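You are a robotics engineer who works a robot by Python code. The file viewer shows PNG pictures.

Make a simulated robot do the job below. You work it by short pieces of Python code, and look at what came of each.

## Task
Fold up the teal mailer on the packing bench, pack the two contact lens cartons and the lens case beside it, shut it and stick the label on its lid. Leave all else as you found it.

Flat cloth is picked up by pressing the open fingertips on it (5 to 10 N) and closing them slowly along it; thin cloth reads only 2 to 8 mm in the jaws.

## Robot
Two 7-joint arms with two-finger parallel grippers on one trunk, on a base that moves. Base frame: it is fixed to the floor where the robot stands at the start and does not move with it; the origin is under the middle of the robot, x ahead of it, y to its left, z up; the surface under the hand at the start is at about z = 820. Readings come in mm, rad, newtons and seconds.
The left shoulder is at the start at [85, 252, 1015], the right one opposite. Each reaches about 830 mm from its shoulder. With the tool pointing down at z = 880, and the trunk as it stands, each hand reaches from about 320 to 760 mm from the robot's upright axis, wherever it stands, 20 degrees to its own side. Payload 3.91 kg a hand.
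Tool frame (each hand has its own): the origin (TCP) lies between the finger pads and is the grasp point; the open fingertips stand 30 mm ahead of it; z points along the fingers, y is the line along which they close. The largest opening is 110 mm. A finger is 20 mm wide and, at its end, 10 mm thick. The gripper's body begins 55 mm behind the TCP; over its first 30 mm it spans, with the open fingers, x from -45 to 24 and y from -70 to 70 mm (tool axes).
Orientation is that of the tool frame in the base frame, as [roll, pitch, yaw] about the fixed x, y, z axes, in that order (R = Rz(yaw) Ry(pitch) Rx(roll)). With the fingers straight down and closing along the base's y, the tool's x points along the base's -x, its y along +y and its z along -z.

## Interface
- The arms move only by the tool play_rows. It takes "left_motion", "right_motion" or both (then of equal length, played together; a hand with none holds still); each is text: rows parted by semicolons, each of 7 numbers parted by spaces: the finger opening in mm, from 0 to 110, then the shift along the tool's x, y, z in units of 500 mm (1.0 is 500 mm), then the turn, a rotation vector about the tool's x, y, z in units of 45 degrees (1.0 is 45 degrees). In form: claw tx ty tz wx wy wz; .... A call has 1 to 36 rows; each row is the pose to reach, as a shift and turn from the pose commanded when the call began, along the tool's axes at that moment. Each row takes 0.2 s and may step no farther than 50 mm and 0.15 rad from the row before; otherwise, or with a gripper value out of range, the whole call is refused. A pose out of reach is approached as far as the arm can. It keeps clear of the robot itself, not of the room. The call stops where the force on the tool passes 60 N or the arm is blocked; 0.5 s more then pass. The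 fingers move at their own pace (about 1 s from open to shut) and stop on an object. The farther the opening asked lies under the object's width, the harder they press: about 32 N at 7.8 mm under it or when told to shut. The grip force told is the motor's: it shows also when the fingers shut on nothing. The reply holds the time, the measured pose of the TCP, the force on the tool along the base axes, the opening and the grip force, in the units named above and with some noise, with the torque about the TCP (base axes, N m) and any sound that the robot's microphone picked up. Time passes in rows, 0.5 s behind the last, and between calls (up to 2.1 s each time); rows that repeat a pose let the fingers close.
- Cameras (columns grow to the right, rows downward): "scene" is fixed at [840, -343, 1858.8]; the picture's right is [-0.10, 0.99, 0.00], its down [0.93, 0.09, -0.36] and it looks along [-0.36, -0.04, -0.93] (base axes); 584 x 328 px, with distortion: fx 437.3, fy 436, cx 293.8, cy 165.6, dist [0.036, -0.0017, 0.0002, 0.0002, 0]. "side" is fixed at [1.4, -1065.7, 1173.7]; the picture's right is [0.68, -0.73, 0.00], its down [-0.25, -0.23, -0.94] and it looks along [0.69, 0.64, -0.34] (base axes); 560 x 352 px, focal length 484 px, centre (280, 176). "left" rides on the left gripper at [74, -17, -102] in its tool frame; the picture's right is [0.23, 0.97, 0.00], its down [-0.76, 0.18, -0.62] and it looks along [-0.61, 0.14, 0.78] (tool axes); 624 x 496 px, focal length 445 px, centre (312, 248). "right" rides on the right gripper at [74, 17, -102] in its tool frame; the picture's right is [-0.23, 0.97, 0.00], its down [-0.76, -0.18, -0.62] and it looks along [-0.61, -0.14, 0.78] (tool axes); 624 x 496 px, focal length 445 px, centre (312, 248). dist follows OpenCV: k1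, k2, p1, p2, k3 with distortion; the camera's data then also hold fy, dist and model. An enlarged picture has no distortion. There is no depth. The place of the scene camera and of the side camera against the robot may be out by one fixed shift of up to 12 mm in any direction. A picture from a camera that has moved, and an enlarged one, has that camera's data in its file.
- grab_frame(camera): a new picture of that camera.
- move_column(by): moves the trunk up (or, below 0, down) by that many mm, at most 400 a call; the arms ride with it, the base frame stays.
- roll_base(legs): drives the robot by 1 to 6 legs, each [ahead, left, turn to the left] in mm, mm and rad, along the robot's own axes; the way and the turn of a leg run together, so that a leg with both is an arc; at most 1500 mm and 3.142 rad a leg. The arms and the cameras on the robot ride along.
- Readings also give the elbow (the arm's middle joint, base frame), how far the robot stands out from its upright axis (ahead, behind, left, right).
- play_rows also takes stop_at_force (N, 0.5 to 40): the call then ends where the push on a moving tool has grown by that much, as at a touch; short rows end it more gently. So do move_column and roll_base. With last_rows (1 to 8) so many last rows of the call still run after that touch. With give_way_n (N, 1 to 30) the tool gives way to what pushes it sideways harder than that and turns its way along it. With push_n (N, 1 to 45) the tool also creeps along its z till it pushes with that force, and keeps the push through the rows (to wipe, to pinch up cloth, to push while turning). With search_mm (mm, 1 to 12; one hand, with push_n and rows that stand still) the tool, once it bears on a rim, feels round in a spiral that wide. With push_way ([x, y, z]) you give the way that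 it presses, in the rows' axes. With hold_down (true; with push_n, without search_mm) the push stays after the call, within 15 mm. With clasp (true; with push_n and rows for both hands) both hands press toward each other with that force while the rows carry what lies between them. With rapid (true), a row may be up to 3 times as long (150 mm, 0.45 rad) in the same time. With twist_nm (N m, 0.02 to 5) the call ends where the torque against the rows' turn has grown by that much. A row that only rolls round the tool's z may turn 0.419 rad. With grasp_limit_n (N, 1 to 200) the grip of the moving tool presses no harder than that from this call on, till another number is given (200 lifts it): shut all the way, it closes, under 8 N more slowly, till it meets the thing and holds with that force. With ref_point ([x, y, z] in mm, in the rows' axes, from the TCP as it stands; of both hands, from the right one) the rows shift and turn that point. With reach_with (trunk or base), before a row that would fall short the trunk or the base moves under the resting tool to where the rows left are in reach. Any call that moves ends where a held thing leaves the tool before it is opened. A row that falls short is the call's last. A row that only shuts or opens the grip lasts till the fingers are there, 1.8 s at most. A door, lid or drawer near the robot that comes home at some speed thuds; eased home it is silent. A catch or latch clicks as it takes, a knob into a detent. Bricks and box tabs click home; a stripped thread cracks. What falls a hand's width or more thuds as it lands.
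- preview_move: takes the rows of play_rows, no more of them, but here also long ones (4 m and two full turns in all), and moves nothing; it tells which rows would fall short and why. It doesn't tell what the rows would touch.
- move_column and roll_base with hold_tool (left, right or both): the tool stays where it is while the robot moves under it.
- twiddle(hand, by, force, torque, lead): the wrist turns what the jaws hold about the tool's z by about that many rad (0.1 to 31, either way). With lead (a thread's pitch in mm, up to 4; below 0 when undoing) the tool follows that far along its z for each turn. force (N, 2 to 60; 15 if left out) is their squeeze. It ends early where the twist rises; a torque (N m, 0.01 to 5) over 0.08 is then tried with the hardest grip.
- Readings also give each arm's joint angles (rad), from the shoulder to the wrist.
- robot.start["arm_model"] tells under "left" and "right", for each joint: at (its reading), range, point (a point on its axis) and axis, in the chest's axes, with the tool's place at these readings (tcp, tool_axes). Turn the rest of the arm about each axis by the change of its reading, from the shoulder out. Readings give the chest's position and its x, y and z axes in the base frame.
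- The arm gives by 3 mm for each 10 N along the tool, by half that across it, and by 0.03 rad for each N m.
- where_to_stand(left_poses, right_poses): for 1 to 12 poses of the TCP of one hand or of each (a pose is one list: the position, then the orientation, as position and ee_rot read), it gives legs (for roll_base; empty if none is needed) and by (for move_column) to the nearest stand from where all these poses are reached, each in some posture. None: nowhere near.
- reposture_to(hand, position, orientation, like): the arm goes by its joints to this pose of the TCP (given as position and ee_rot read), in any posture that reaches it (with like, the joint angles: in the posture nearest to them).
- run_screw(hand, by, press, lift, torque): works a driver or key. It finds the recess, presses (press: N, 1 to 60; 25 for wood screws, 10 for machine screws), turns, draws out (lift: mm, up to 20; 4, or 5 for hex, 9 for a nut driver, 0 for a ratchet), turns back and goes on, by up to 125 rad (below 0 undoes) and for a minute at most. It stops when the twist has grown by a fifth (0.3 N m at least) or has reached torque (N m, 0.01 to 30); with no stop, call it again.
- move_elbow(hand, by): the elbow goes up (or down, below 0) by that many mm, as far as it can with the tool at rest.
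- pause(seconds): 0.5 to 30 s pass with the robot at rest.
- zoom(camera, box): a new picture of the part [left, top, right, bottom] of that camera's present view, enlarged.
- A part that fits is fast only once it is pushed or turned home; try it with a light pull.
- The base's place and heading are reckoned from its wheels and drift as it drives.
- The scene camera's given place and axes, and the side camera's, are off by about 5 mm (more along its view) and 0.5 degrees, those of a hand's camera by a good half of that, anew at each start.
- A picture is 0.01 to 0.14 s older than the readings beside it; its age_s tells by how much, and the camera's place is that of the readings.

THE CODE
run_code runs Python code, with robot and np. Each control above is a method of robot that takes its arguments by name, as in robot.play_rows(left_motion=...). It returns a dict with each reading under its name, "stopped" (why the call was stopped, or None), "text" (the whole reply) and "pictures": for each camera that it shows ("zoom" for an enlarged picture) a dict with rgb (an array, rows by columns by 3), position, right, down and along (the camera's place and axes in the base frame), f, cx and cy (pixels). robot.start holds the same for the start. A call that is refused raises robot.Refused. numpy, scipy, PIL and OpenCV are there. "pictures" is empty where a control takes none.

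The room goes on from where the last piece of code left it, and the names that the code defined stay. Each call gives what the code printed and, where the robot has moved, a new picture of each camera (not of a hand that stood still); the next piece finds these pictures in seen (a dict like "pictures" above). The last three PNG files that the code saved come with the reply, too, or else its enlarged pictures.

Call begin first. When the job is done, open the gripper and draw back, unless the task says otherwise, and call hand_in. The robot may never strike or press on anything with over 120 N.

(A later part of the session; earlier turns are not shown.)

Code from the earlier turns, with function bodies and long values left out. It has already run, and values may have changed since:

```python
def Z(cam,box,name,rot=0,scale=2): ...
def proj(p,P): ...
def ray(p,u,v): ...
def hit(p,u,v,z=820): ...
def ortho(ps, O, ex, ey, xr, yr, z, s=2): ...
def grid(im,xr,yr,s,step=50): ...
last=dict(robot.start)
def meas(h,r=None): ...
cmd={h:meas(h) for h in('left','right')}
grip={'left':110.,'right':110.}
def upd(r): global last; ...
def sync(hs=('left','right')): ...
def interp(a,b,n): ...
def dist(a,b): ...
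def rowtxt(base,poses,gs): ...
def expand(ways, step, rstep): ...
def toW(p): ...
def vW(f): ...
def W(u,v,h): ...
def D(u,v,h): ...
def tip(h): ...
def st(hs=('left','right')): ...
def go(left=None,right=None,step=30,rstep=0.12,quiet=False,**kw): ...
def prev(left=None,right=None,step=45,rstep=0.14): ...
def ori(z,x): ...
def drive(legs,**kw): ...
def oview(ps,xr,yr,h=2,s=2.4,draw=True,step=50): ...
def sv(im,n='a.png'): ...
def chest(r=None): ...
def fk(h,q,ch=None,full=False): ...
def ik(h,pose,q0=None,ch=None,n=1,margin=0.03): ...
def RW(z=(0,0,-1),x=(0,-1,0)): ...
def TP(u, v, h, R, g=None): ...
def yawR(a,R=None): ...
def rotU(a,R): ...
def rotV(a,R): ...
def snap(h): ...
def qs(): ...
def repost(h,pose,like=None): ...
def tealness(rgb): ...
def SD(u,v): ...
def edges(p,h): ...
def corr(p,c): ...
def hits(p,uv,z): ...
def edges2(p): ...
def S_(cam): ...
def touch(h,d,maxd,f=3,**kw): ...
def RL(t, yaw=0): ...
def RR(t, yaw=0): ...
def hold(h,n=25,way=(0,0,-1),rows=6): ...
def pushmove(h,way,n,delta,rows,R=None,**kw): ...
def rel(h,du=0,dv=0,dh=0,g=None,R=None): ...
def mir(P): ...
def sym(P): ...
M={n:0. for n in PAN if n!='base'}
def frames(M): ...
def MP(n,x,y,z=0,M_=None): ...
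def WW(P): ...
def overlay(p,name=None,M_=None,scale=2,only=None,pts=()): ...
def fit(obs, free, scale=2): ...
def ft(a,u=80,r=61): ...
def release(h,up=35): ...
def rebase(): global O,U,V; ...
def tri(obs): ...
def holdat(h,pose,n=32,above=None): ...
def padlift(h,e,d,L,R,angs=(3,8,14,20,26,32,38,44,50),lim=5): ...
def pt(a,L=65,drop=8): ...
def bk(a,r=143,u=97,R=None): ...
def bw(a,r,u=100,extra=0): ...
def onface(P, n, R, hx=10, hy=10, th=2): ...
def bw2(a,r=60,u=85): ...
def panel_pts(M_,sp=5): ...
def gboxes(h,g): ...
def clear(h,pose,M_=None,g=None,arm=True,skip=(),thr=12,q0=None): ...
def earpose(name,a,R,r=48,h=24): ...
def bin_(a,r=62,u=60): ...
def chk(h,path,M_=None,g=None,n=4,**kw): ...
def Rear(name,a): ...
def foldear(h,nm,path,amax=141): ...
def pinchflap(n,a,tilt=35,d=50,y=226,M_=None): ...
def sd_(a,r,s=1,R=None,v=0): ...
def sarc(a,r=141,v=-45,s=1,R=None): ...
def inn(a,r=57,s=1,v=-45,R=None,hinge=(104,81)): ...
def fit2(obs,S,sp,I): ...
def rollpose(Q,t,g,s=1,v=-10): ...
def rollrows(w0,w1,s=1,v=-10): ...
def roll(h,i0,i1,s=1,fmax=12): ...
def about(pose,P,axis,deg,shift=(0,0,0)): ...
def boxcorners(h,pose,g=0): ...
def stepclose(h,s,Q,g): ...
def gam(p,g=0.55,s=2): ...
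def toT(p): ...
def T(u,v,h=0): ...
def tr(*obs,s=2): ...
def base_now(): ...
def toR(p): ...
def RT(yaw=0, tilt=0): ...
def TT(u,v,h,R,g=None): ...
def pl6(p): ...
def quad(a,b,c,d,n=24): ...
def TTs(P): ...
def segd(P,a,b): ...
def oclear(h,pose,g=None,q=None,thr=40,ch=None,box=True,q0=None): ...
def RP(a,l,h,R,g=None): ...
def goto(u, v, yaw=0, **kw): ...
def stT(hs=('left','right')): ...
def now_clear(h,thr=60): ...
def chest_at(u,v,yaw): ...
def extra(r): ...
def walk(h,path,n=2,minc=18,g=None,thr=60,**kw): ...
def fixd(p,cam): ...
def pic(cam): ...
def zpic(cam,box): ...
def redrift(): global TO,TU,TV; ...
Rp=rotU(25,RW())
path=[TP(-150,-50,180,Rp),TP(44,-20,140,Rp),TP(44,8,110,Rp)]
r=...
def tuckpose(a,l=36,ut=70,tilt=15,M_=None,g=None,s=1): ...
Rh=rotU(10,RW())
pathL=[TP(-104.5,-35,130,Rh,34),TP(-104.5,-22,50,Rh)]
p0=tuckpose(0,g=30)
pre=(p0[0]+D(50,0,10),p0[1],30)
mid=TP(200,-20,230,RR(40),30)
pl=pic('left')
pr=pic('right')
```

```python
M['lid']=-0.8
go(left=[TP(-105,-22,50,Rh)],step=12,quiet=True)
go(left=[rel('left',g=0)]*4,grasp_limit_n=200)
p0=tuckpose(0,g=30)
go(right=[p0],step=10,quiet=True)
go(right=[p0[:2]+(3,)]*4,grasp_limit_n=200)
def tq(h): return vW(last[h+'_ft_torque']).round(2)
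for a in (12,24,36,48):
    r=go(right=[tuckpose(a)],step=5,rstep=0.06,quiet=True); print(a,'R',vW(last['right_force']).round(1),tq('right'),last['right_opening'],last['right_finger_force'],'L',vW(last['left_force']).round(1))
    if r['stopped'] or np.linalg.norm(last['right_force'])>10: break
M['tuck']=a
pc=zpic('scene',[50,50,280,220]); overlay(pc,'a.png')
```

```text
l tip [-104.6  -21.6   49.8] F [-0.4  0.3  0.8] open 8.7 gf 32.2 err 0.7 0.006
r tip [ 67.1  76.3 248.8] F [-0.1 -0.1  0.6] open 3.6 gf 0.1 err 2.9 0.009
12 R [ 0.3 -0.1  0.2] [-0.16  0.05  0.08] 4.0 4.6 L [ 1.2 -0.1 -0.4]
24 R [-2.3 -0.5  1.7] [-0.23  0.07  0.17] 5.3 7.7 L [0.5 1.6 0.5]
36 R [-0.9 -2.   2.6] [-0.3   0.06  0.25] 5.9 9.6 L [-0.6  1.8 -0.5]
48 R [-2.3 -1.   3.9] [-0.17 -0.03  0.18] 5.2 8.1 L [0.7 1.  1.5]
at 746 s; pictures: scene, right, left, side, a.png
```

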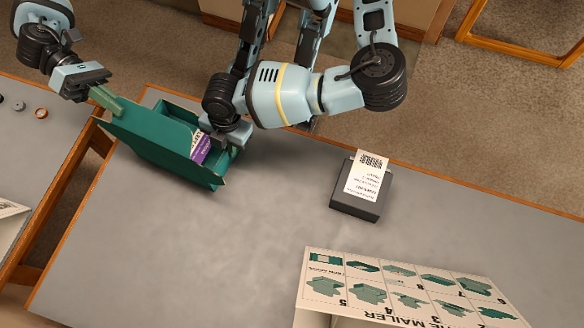

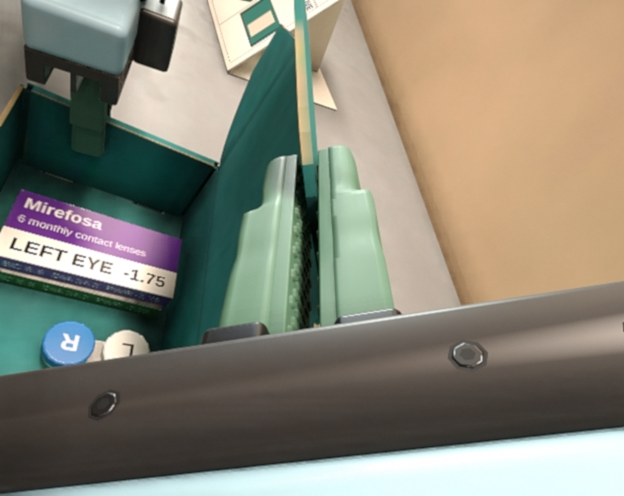

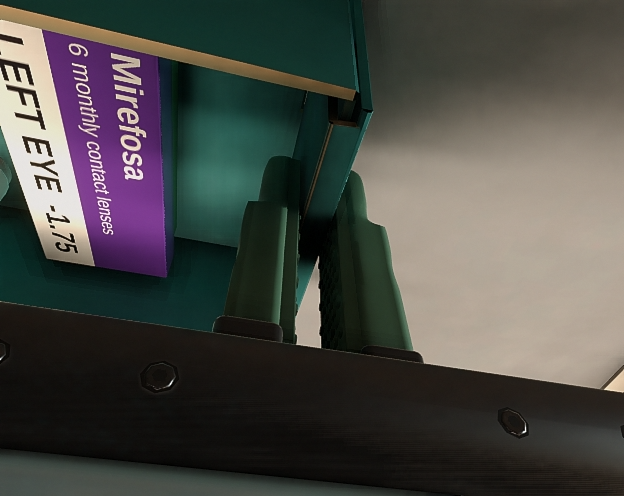

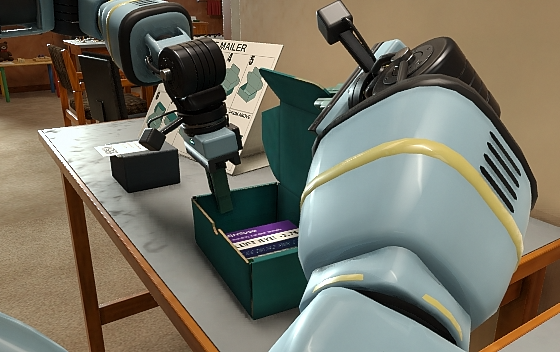

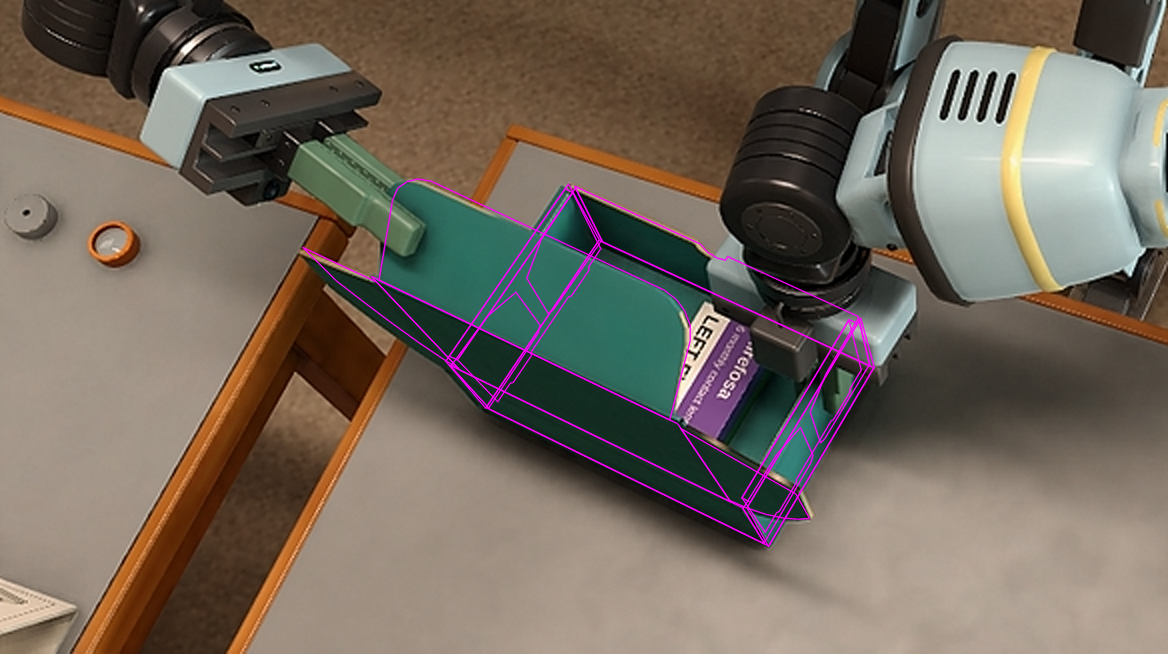

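```python
for a in (60,72,84,94,102):
    r=go(right=[tuckpose(a)],step=5,rstep=0.06,quiet=True); print(a,'R',vW(last['right_force']).round(1),tq('right'),last['right_opening'],last['right_finger_force'],'L',vW(last['left_force']).round(1))
    if r['stopped'] or np.linalg.norm(last['right_force'])>12: break
M['tuck']=a
pc=zpic('scene',[50,50,280,220]); overlay(pc,'a.png'); pr=pic('right'); overlay(pr,'b.png'); qs()
```

```text
60 R [-1.6 -1.7  2.5] [-0.14 -0.12  0.05] 4.9 6.5 L [1.  0.7 0.2]
72 R [-0.4 -0.4  1.8] [-0.13 -0.09  0.06] 4.5 6.2 L [0.1 1.2 0.5]
84 R [-0.5 -1.2  0.3] [-0.19 -0.12 -0.02] 4.9 7.2 L [ 1.1  0.3 -0.1]
94 R [-0.6 -1.3 -0.1] [-0.16 -0.13  0.04] 4.9 6.8 L [0.3 0.7 1.3]
102 R [ 0.4 -1.5 -0.3] [-0.16 -0.1  -0.01] 4.5 5.4 L [-0.2  0.5  0.3]
l [2.131, 0.576, -1.899, 1.848, -1.723, 1.241, -1.822] elbow [-378. -174.  352.]
r [1.103, 0.469, -0.559, 1.644, -1.157, 0.806, -2.813] elbow [ 420. -272.  101.]
at 752 s; pictures: scene, right, side, a.png, b.png
```

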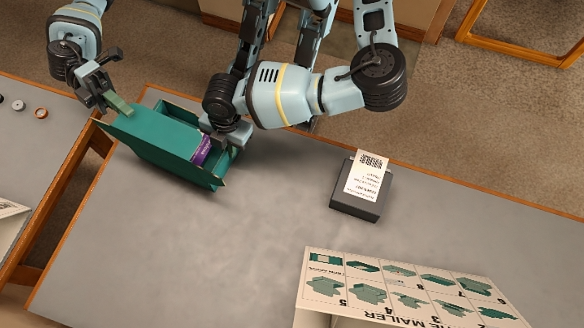

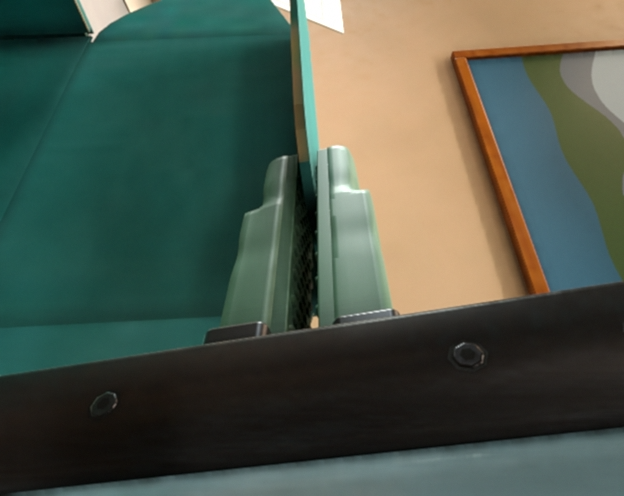

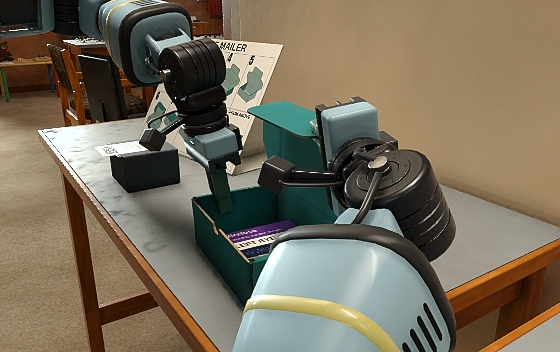

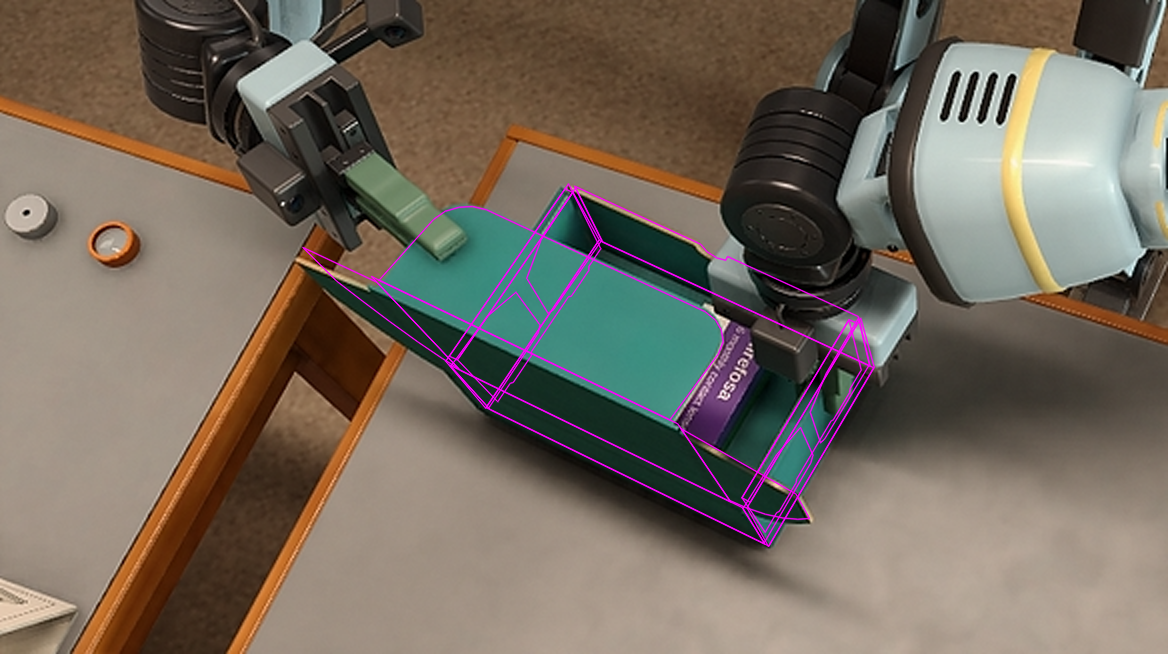

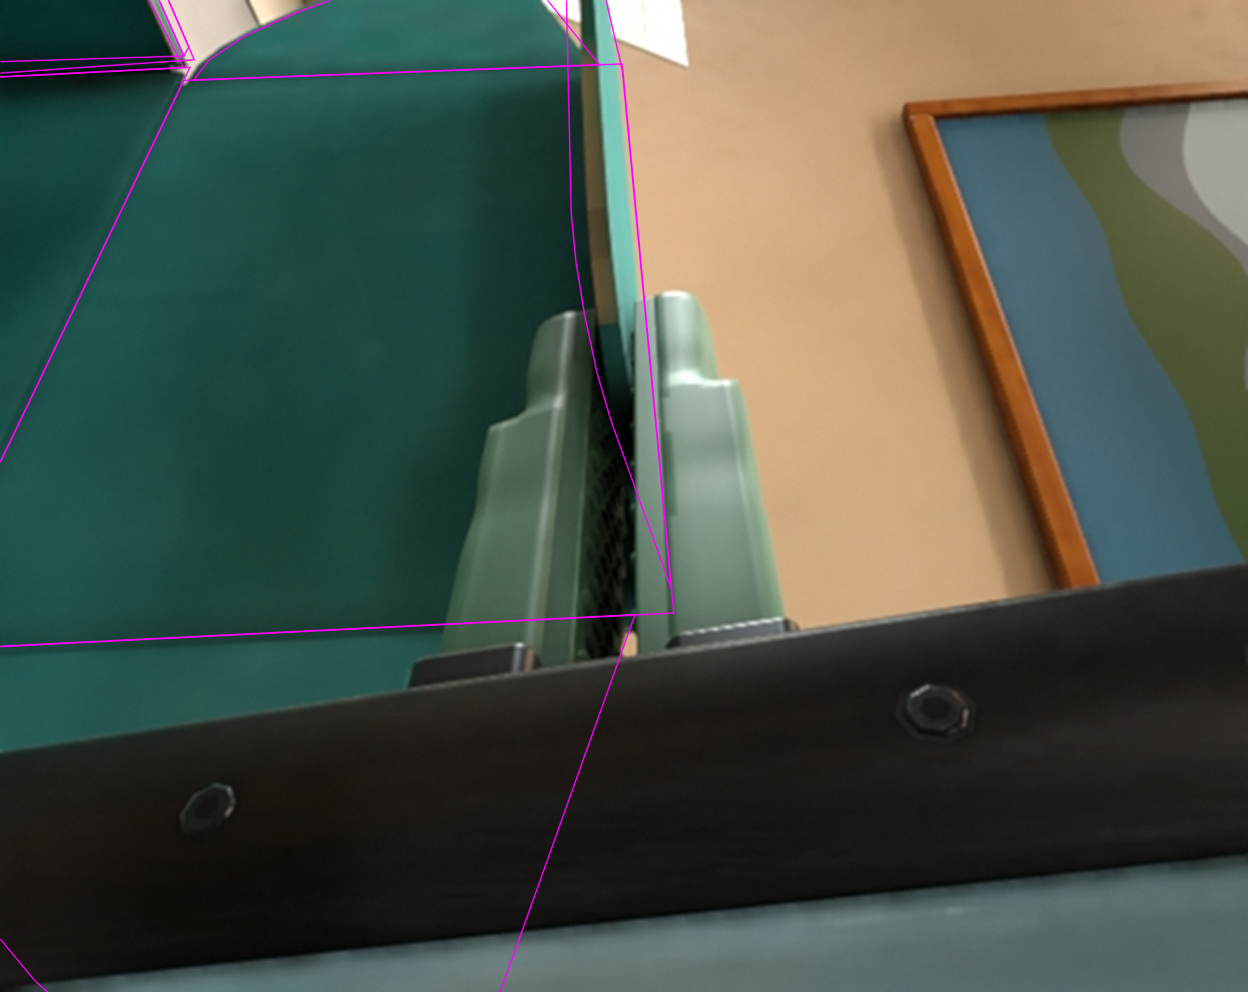

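```python
go(right=[tuckpose(102,g=12)]*2+[tuckpose(a) for a in (90,80,72)],step=6,rstep=0.08,quiet=True)
go(right=[tuckpose(68,g=40)]*2+[tuckpose(60)],step=6,rstep=0.08,quiet=True)
p=tuckpose(60); go(right=[(p[0]+D(55,-5,5),p[1])],step=15); qs()
M['tuck']=57
pc=zpic('scene',[50,50,280,220]); overlay(pc,'a.png'); pr=pic('right'); overlay(pr,'b.png')
```

```text
r tip [123.   39.  237.9] F [-0.   0.9  1. ] open 39.6 gf 0.0 err 2.4 0.009
l [2.129, 0.576, -1.901, 1.847, -1.723, 1.239, -1.826] elbow [-378. -174.  352.]
r [1.3, 0.695, -0.688, 1.665, -1.065, 0.876, -1.984] elbow [ 481. -264.  169.]
at 757 s; pictures: scene, right, side, a.png, b.png
```

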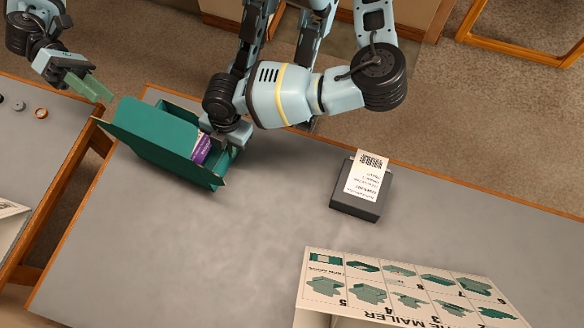

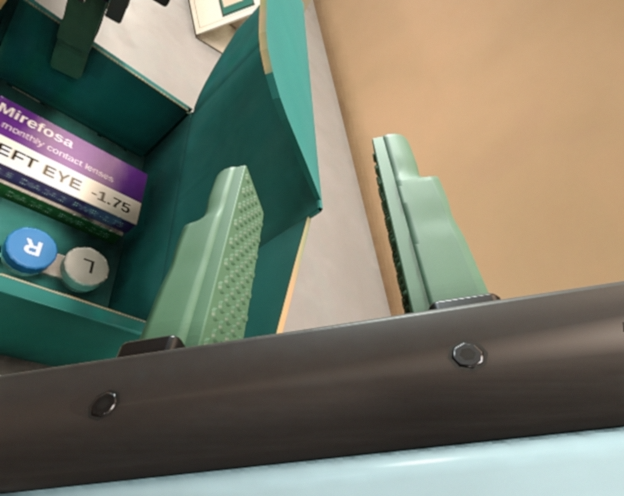

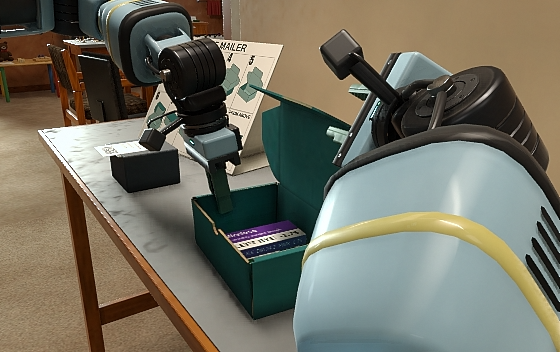

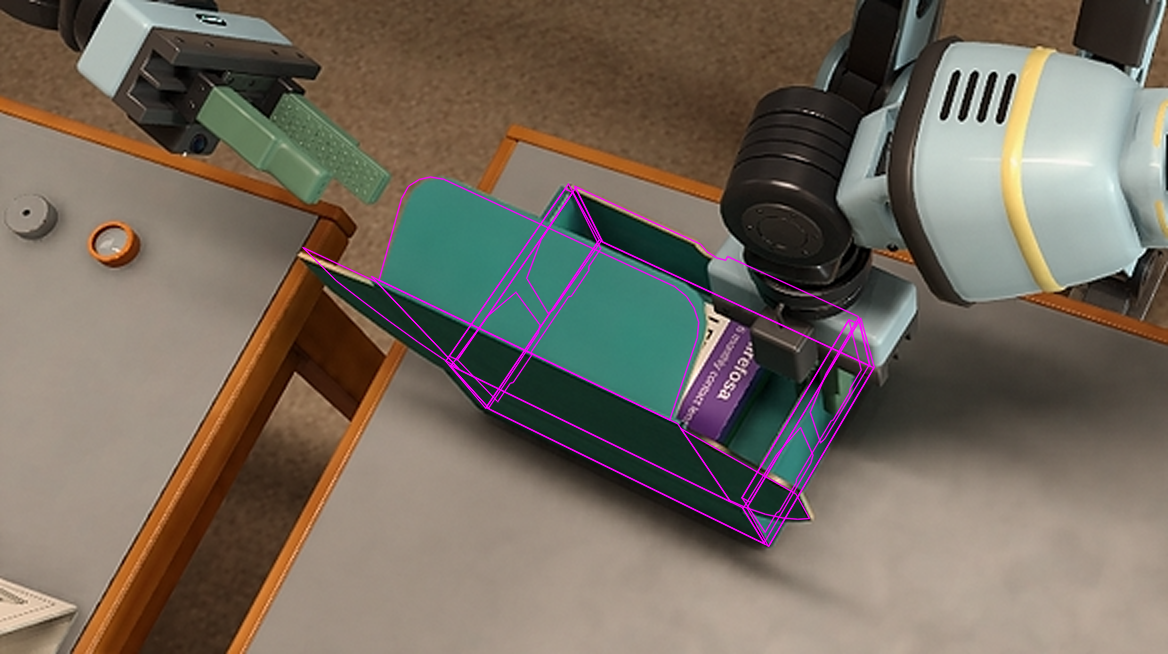

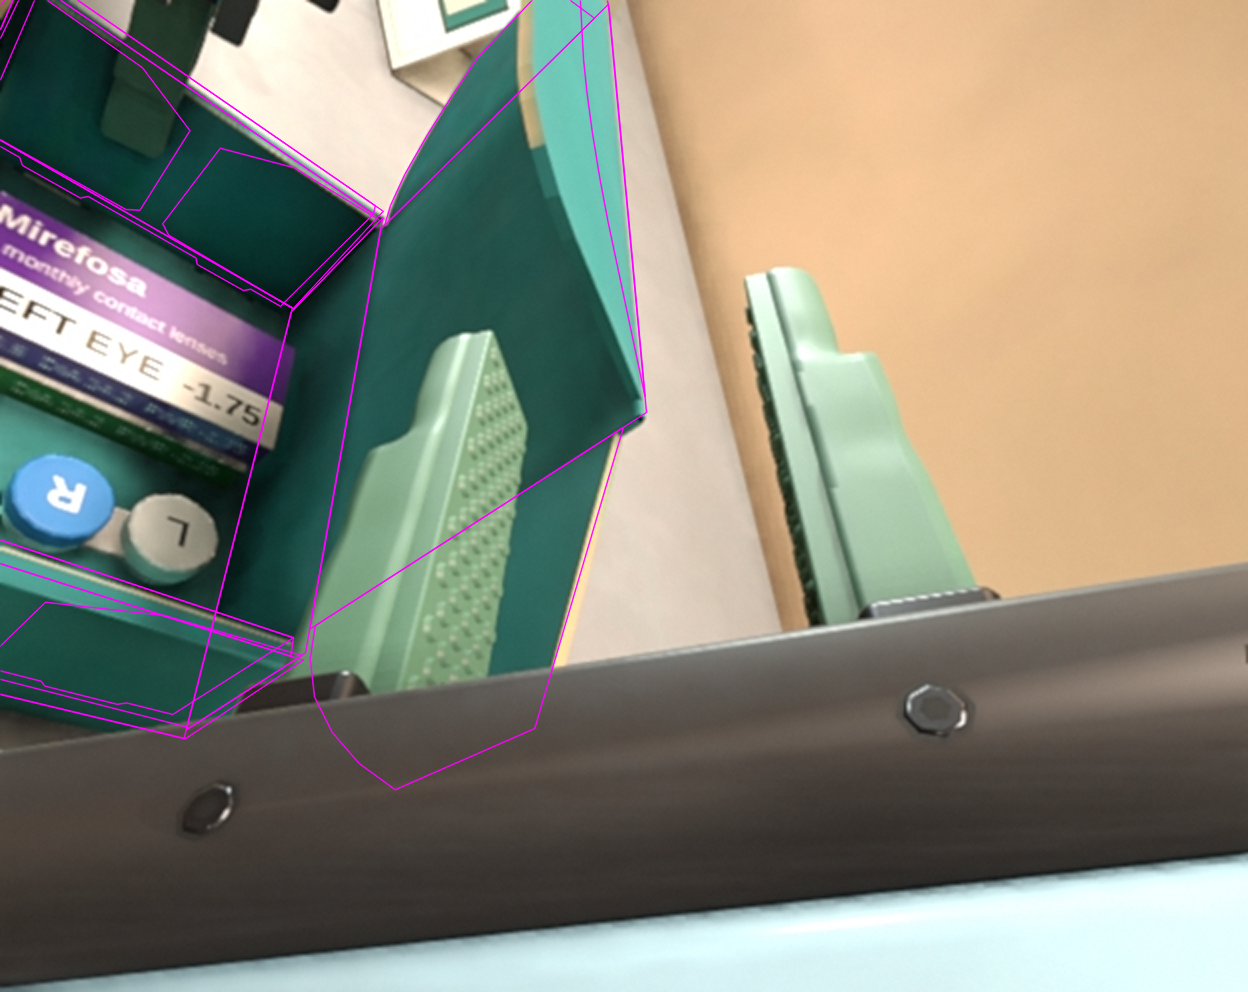

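```python
fit([(pr,'tuck',93,330,552,196),(pr,'tuck',93,282,642,415),(pr,'tuck',86,344,535,147)],['tuck','lid']); M['dr']=2
def handdist(pa,ha,pb,hb,ga=None,gb=None):
    def cloud(h,p,g):
        out=[]
        for b in gboxes(h,grip[h] if g is None else g).values():
            G=np.stack(np.meshgrid(*[np.linspace(x[0],x[1],5) for x in b]),-1).reshape(-1,3); out.append(p[0]+G@p[1].T)
        return np.vstack(out)
    def seg(h,p):
        s=ik(h,p[:2]); _,_,pts,_=fk(h,s[0][0],full=True); return pts[5]+np.linspace(0,1,10)[:,None]*(pts[3]-pts[5])
    from scipy.spatial.distance import cdist
    A,B=cloud(ha,pa,ga),cloud(hb,pb,gb); SA,SB=seg(ha,pa),seg(hb,pb)
    return round(min(cdist(A,B).min(),cdist(SA,B).min()-60,cdist(A,SB).min()-60,cdist(SA,SB).min()-120))
for tilt in (30,45):
  q=None
  for a in (0,30,60,90,110,125,135):
    m=dict(M); m['dr']=a; p=pinchflap('dr',a,tilt,62,243); s=ik('right',p,q0=q)
    if s: q=s[0][0]
    print(tilt,a,clear('right',p,m,3,skip=[('tip','dr'),('fin','dr')],thr=15,q0=q),q.round(2) if s else None,handdist(p,'right',cmd['left'],'left',3,9) if s else None)
```

```text
{'tuck': 64.8, 'lid': 0.2} res 26.9
30 0 [] [ 1.62  0.59 -1.04  1.23 -1.05  1.23 -1.14] 187
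30 30 [] [ 1.65  0.85 -1.25  1.81 -1.58  0.64 -0.24] 173
30 60 [] [ 1.56  0.75 -1.23  2.11 -2.6   1.01  0.91] 136
30 90 [] [ 1.86  0.46 -1.59  2.07 -2.77  1.6   1.6 ] 77
Traceback (most recent call last):
  File "code140", line 18, in <module>
    print(tilt,a,clear('right',p,m,3,skip=[('tip','dr'),('fin','dr')],thr=15,q0=q),q.round(2) if s else None,handdist(p,'right',cmd['left'],'left',3,9) if s else None)
                                                                                                             ~~~~~~~~^^^^^^^^^^^^^^^^^^^^^^^^^^^^^^^^^^
  File "code140", line 11, in handdist
    A,B=cloud(ha,pa,ga),cloud(hb,pb,gb); SA,SB=seg(ha,pa),seg(hb,pb)
                                               ~~~^^^^^^^
  File "code140", line 9, in seg
    s=ik(h,p[:2]); _,_,pts,_=fk(h,s[0][0],full=True); return pts[5]+np.linspace(0,1,10)[:,None]*(pts[3]-pts[5])
                                  ~^^^
IndexError: list index out of range
at 757 s; pictures: none, as the robot has not moved
```

```python
def handdist(pa,ha,pb,hb,ga=None,gb=None,qa=None,qb=None):
    from scipy.spatial.distance import cdist
    def cloud(h,p,g):
        out=[]
        for b in gboxes(h,grip[h] if g is None else g).values():
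            G=np.stack(np.meshgrid(*[np.linspace(x[0],x[1],5) for x in b]),-1).reshape(-1,3); out.append(p[0]+G@p[1].T)
        return np.vstack(out)
    def seg(h,p,q):
        if q is None:
            s=ik(h,p[:2]); q=s[0][0] if s else np.array(last[h+'_joint angles'])
        _,_,pts,_=fk(h,q,full=True); return pts[5]+np.linspace(0,1,10)[:,None]*(pts[3]-pts[5])
    A,B=cloud(ha,pa,ga),cloud(hb,pb,gb); SA,SB=seg(ha,pa,qa),seg(hb,pb,qb)
    return round(min(cdist(A,B).min(),cdist(SA,B).min()-60,cdist(A,SB).min()-60,cdist(SA,SB).min()-120))
def flappose(n,a,tilt=45,dt=36,yt=226,flip=True,g=None,M_=None):
    m=dict(M_ or M); m[n]=a; R,t=frames(m)[n]; s=1 if n[-1]=='r' else -1
    P=MP(n,s*(97.5+dt),yt,-1,m); out=R@np.array([s,0,0.]); up=R@np.array([0,1.,0]); tl=np.radians(tilt)
    z=-out*np.cos(tl)-up*np.sin(tl); x=-out*np.sin(tl)+up*np.cos(tl)
    return TP(*P,RW(z,-x if flip else x),g)
qg=np.array([1.7,0.4,-1.4,1.7,-1.8,1.6,-1.9])
for flip,tilt in ((True,45),(True,60),(False,50)):
  q=qg
  for a in (90,110,125,135,110,90,60,30,15,0):
    m=dict(M); m['dr']=a; p=flappose('dr',a,tilt,flip=flip); s=ik('right',p,q0=q)
    if s: q=s[0][0]
    print(flip,tilt,a,clear('right',p,m,3,skip=[('tip','dr'),('fin','dr')],thr=15,q0=q)[:3],q.round(2) if s else None,handdist(p,'right',cmd['left'],'left',3,9,qa=q) if s else None)
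```

```text
True 45 90 [] [ 1.92  0.45 -1.5   1.97 -2.41  1.57 -1.66] 77
True 45 110 [(-1.3, 'body', 'tuck'), (6.2, 'rear', 'tuck')] [ 1.91  0.24 -1.5   1.79 -2.42  1.83 -1.4 ] 32
True 45 125 [(-16.0, 'body', 'tuck'), (-2.8, 'rear', 'tuck'), (12.5, 'blkA', 'tuck')] [ 1.91  0.1  -1.49  1.58 -2.4   1.98 -1.25] -13
True 45 135 [(-25.4, 'body', 'tuck'), (-3.2, 'rear', 'tuck'), (7.4, 'blkA', 'tuck')] [ 2.    0.01 -1.59  1.42 -2.25  1.97 -1.1 ] -37
True 45 110 [(-1.3, 'body', 'tuck'), (6.2, 'rear', 'tuck')] [ 2.03  0.25 -1.62  1.79 -2.31  1.75 -1.32] 32
True 45 90 [] [ 2.04  0.45 -1.64  1.97 -2.35  1.49 -1.57] 77
True 45 60 [] [ 2.06  0.71 -1.67  2.   -2.18  0.97 -2.16] 129
True 45 30 [(-99, 'noIK', '')] None None
True 45 15 [(-99, 'noIK', '')] None None
True 45 0 [(-99, 'noIK', '')] None None
True 60 90 [(-2.4, 'body', 'tuck'), (6.9, 'rear', 'tuck'), (7.2, 'blkA', 'tuck')] [ 1.94  0.41 -1.41  1.79 -2.11  1.59 -1.82] 79
True 60 110 [(-13.0, 'body', 'tuck'), (1.6, 'blkA', 'tuck'), (4.1, 'blkB', 'tuck')] [ 1.95  0.26 -1.42  1.66 -2.14  1.77 -1.5 ] 44
True 60 125 [(-18.7, 'body', 'tuck'), (-1.7, 'blkA', 'tuck'), (1.5, 'blkB', 'tuck')] [ 1.95  0.14 -1.42  1.5  -2.14  1.88 -1.31] 4
True 60 135 [(-18.3, 'body', 'tuck'), (-4.5, 'blkA', 'tuck'), (-1.2, 'blkB', 'tuck')] [ 1.95  0.07 -1.42  1.37 -2.14  1.93 -1.19] -15
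True 60 110 [(-13.0, 'body', 'tuck'), (1.6, 'blkA', 'tuck'), (4.1, 'blkB', 'tuck')] [ 1.95  0.26 -1.43  1.66 -2.14  1.77 -1.5 ] 44
True 60 90 [(-2.4, 'body', 'tuck'), (6.9, 'rear', 'tuck'), (7.2, 'blkA', 'tuck')] [ 1.94  0.41 -1.42  1.79 -2.11  1.59 -1.81] 79
True 60 60 [(13.4, 'body', 'tuck')] [ 1.92  0.58 -1.38  1.82 -1.94  1.32 -2.44] 123
True 60 30 [(-99, 'noIK', '')] None None
True 60 15 [(-99, 'noIK', '')] None None
True 60 0 [(-99, 'noIK', '')] None None
False 50 90 [(10.3, 'body', 'tuck')] [ 1.51  0.3  -0.99  1.91 -2.64  1.85  1.08] 78
False 50 110 [(-8.2, 'body', 'tuck'), (12.7, 'blkB', 'tuck')] [ 1.72  0.21 -1.23  1.75 -2.55  1.95  1.53] 34
False 50 125 [(-21.8, 'body', 'tuck'), (6.4, 'blkB', 'tuck'), (11.3, 'blkA', 'tuck')] [ 1.9   0.11 -1.44  1.56 -2.34  1.96  1.86] -1
False 50 135 [(-25.9, 'body', 'tuck'), (2.0, 'blkB', 'tuck'), (7.7, 'blkA', 'tuck')] [ 1.96  0.03 -1.51  1.41 -2.25  1.98  2.  ] -21
False 50 110 [(-8.2, 'body', 'tuck'), (12.7, 'blkB', 'tuck')] [ 1.97  0.25 -1.53  1.75 -2.28  1.77  1.75] 34
False 50 90 [(10.3, 'body', 'tuck')] [ 1.98  0.44 -1.53  1.91 -2.28  1.53  1.47] 78
False 50 60 [] [ 1.98  0.67 -1.52  1.94 -2.08  1.11  0.85] 127
False 50 30 [] [ 1.97  0.73 -1.51  1.71 -1.52  0.91 -0.1 ] 171
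False 50 15 [] [ 1.93  0.68 -1.45  1.51 -1.27  1.03 -0.58] 178
False 50 0 [] [ 1.92  0.57 -1.41  1.26 -1.11  1.24 -0.98] 184
at 757 s; pictures: none, as the robot has not moved
```

```python
M.update(tuck=65,lid=-0.5,dr=2)
FP=lambda a,g=None,n='dr': flappose(n,a,40,36,226,False,g)
p0=FP(2,30); pre=(p0[0]-p0[1][:,2]*60,p0[1],30)
mid=TP(185,50,235,RR(60),30)
path=[rel('right',du=50),mid,pre]; chk('right',path+[p0]); prev(right=path+[p0]+[FP(a) for a in (30,60,95)])
print([clear('right',FP(a),dict(M,dr=a),3,skip=[('tip','dr'),('fin','dr')],thr=15) for a in (60,80,95)])
go(right=path); qs()
pr=pic('right'); overlay(pr,'b.png')
```

```text
27 rows: every row is in reach
[[], [], []]
r tip [177.1  73.  196.1] F [-0.5  0.5 -0.6] open 29.5 gf 0.1 err 1.7 0.003
l [2.126, 0.574, -1.901, 1.847, -1.724, 1.237, -1.827] elbow [-375. -176.  351.]
r [1.745, 0.654, -1.058, 1.269, -1.14, 1.363, -0.998] elbow [ 465. -206.  267.]
at 760 s; pictures: scene, right, side, b.png
```

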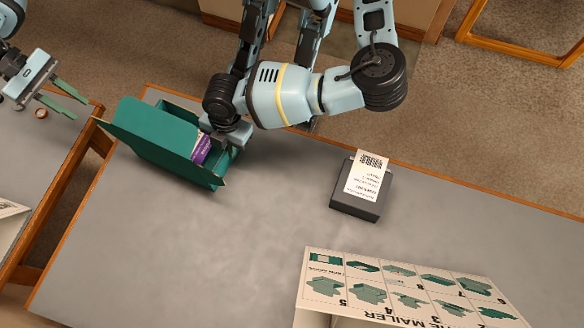

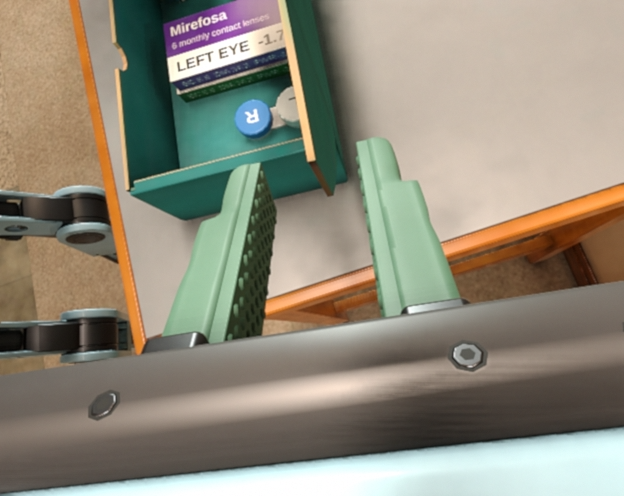

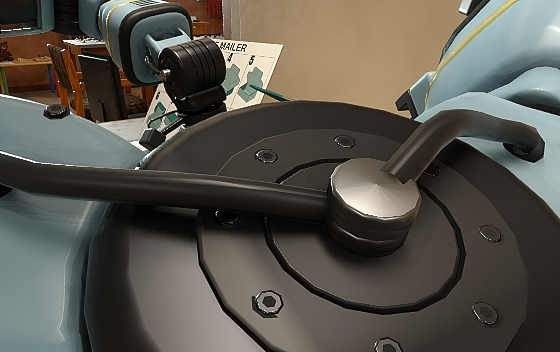

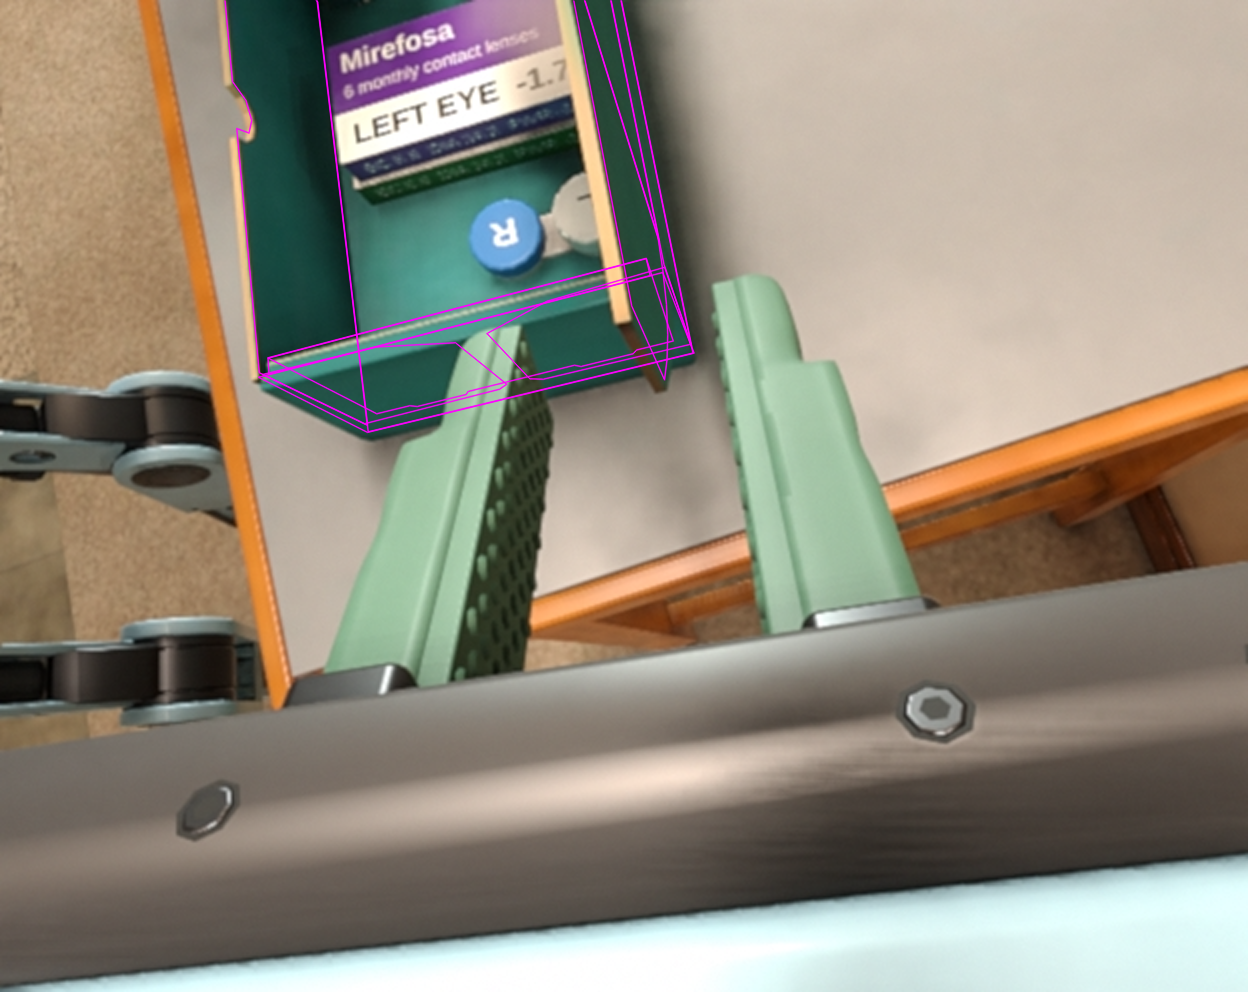

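```python
def turnflap(h,n,angs,fmax=8):
    o='left' if h=='right' else 'right'
    for a in angs:
        r=go(**{h:[FP(a,None,n)]},step=6,rstep=0.07,quiet=True); print(a,vW(last[h+'_force']).round(1),tq(h),last[h+'_opening'],last[h+'_finger_force'],'other',vW(last[o+'_force']).round(1),np.round(last[h+'_joint angles'],1))
        M[n]=a
        if r['stopped'] or np.linalg.norm(last[h+'_force'])>fmax: return False
    return True
go(right=[p0],step=10,quiet=True); go(right=[p0[:2]+(3,)]*4,quiet=True)
print(turnflap('right','dr',(14,28,42,56,70,84,98)))
pc=zpic('scene',[50,50,280,220]); overlay(pc,'a.png'); pr=pic('right'); overlay(pr,'b.png')
```

```text
14 [0.2 1.1 0.6] [-0.02  0.02 -0.02] 5.1 0.6 other [-0.6 -0.8 -0.6] [ 1.7  0.7 -1.1  1.5 -1.3  1.1 -0.7]
28 [ 0.5 -0.3 -0.7] [ 0.02 -0.07  0.09] 3.4 1.9 other [-1.3 -0.5  0. ] [ 1.7  0.8 -1.2  1.7 -1.6  0.9 -0.2]
42 [ 1.3  0.4 -0.4] [ 0.03 -0.05  0.05] 3.6 2.1 other [-1.7 -0.7 -0.8] [ 1.7  0.8 -1.3  1.9 -1.9  0.9  0.3]
56 [ 0.7  1.2 -1. ] [-0.02  0.02  0.04] 3.2 2.3 other [-1.3 -0.8 -0.6] [ 1.7  0.7 -1.3  2.  -2.3  1.1  0.7]
70 [1.2 0.2 0.1] [-0.02 -0.02  0.  ] 3.2 1.9 other [-1.7 -0.7 -0.2] [ 1.7  0.6 -1.3  2.1 -2.5  1.3  1. ]
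84 [ 2.1  0.1 -1. ] [ 0.04 -0.03 -0.01] 3.5 1.4 other [-1.  -0.4  0.3] [ 1.7  0.5 -1.3  2.  -2.6  1.6  1.3]
98 [ 1.5 -0.1 -0.7] [ 0.02  0.02 -0.01] 3.1 1.0 other [-1.5  1.1  1.1] [ 1.8  0.4 -1.4  1.9 -2.6  1.8  1.5]
True
at 772 s; pictures: scene, right, side, a.png, b.png
```

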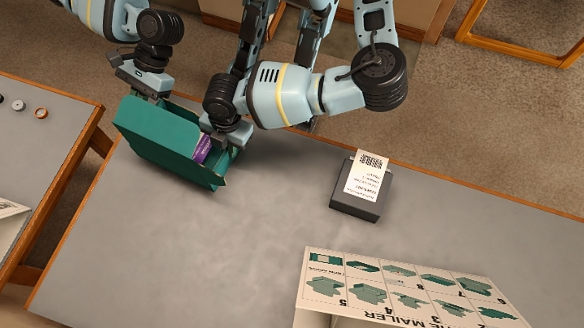

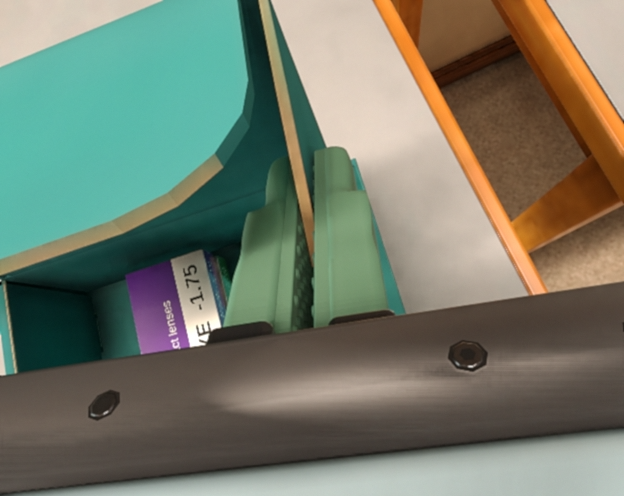

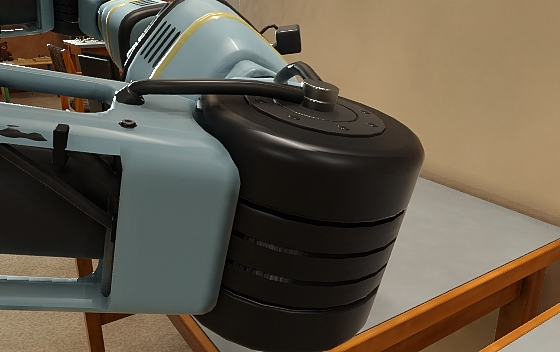

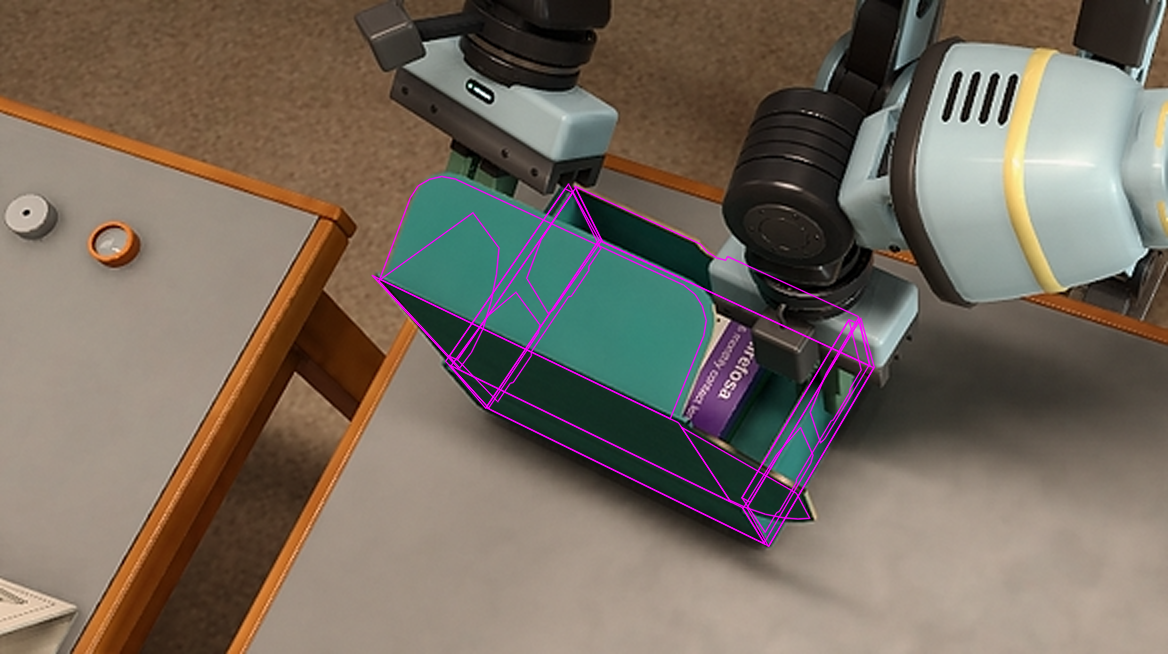

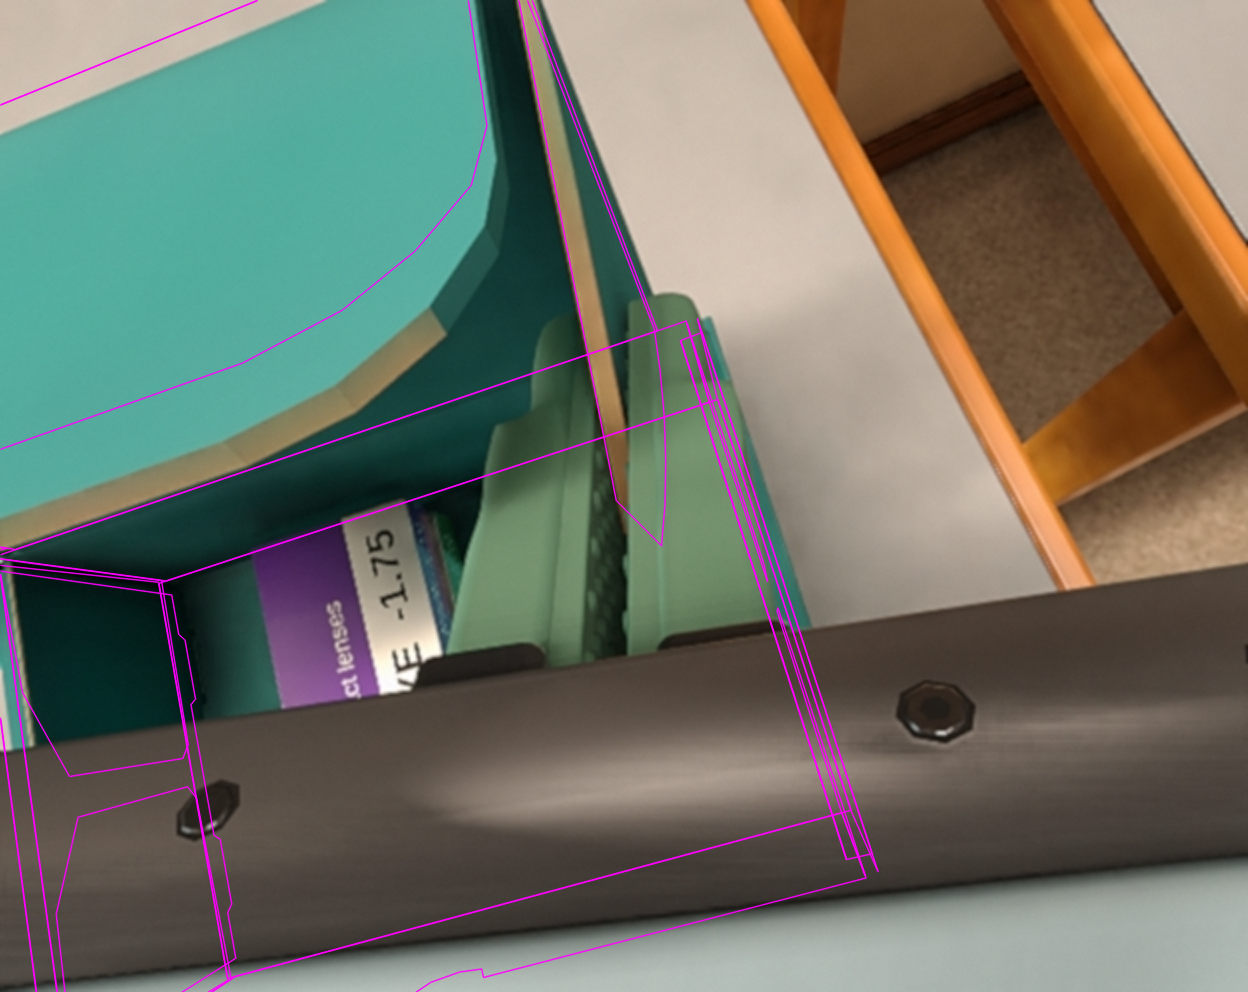

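```python
def backoff(h,n,a0,a1):
    go(**{h:[FP(a0,14,n)]*2+[FP(a,None,n) for a in np.linspace(a0,a1+8,3)[1:]]+[FP(a1+8,36,n)]*2+[FP(a1,None,n)]},step=8,rstep=0.08,quiet=True)
    p=FP(a1,None,n); go(**{h:[(p[0]-p[1][:,2]*65,p[1])]},step=15,quiet=True)
backoff('right','dr',98,64); M['dr']=64
Rs=RR(60)
def sq(ut,g,s=1,h=157,vb=75.5,R=None): return TP(s*(ut+5),vb-g/2,h,(RR(60) if s>0 else RL(60)) if R is None else R,g)
pre=sq(160,46,h=175); chk('right',[pre]); prev(right=[pre,sq(97,46),sq(55,26)])
go(right=[pre],step=20); qs()
pc=zpic('scene',[50,50,280,220]); overlay(pc,'a.png'); pr=pic('right'); overlay(pr,'b.png')
```

```text
seg 0 [(10.9, 'tipB', 'dr')]
12 rows: every row is in reach
r tip [162.1  52.1 176.7] F [-0.2 -0.2  0.2] open 46.2 gf 0.0 err 3.3 0.007
l [2.131, 0.576, -1.899, 1.848, -1.723, 1.239, -1.827] elbow [-377. -174.  352.]
r [1.702, 0.737, -1.173, 1.353, -0.901, 1.178, -1.175] elbow [ 490. -225.  254.]
at 779 s; pictures: scene, right, side, a.png, b.png
```

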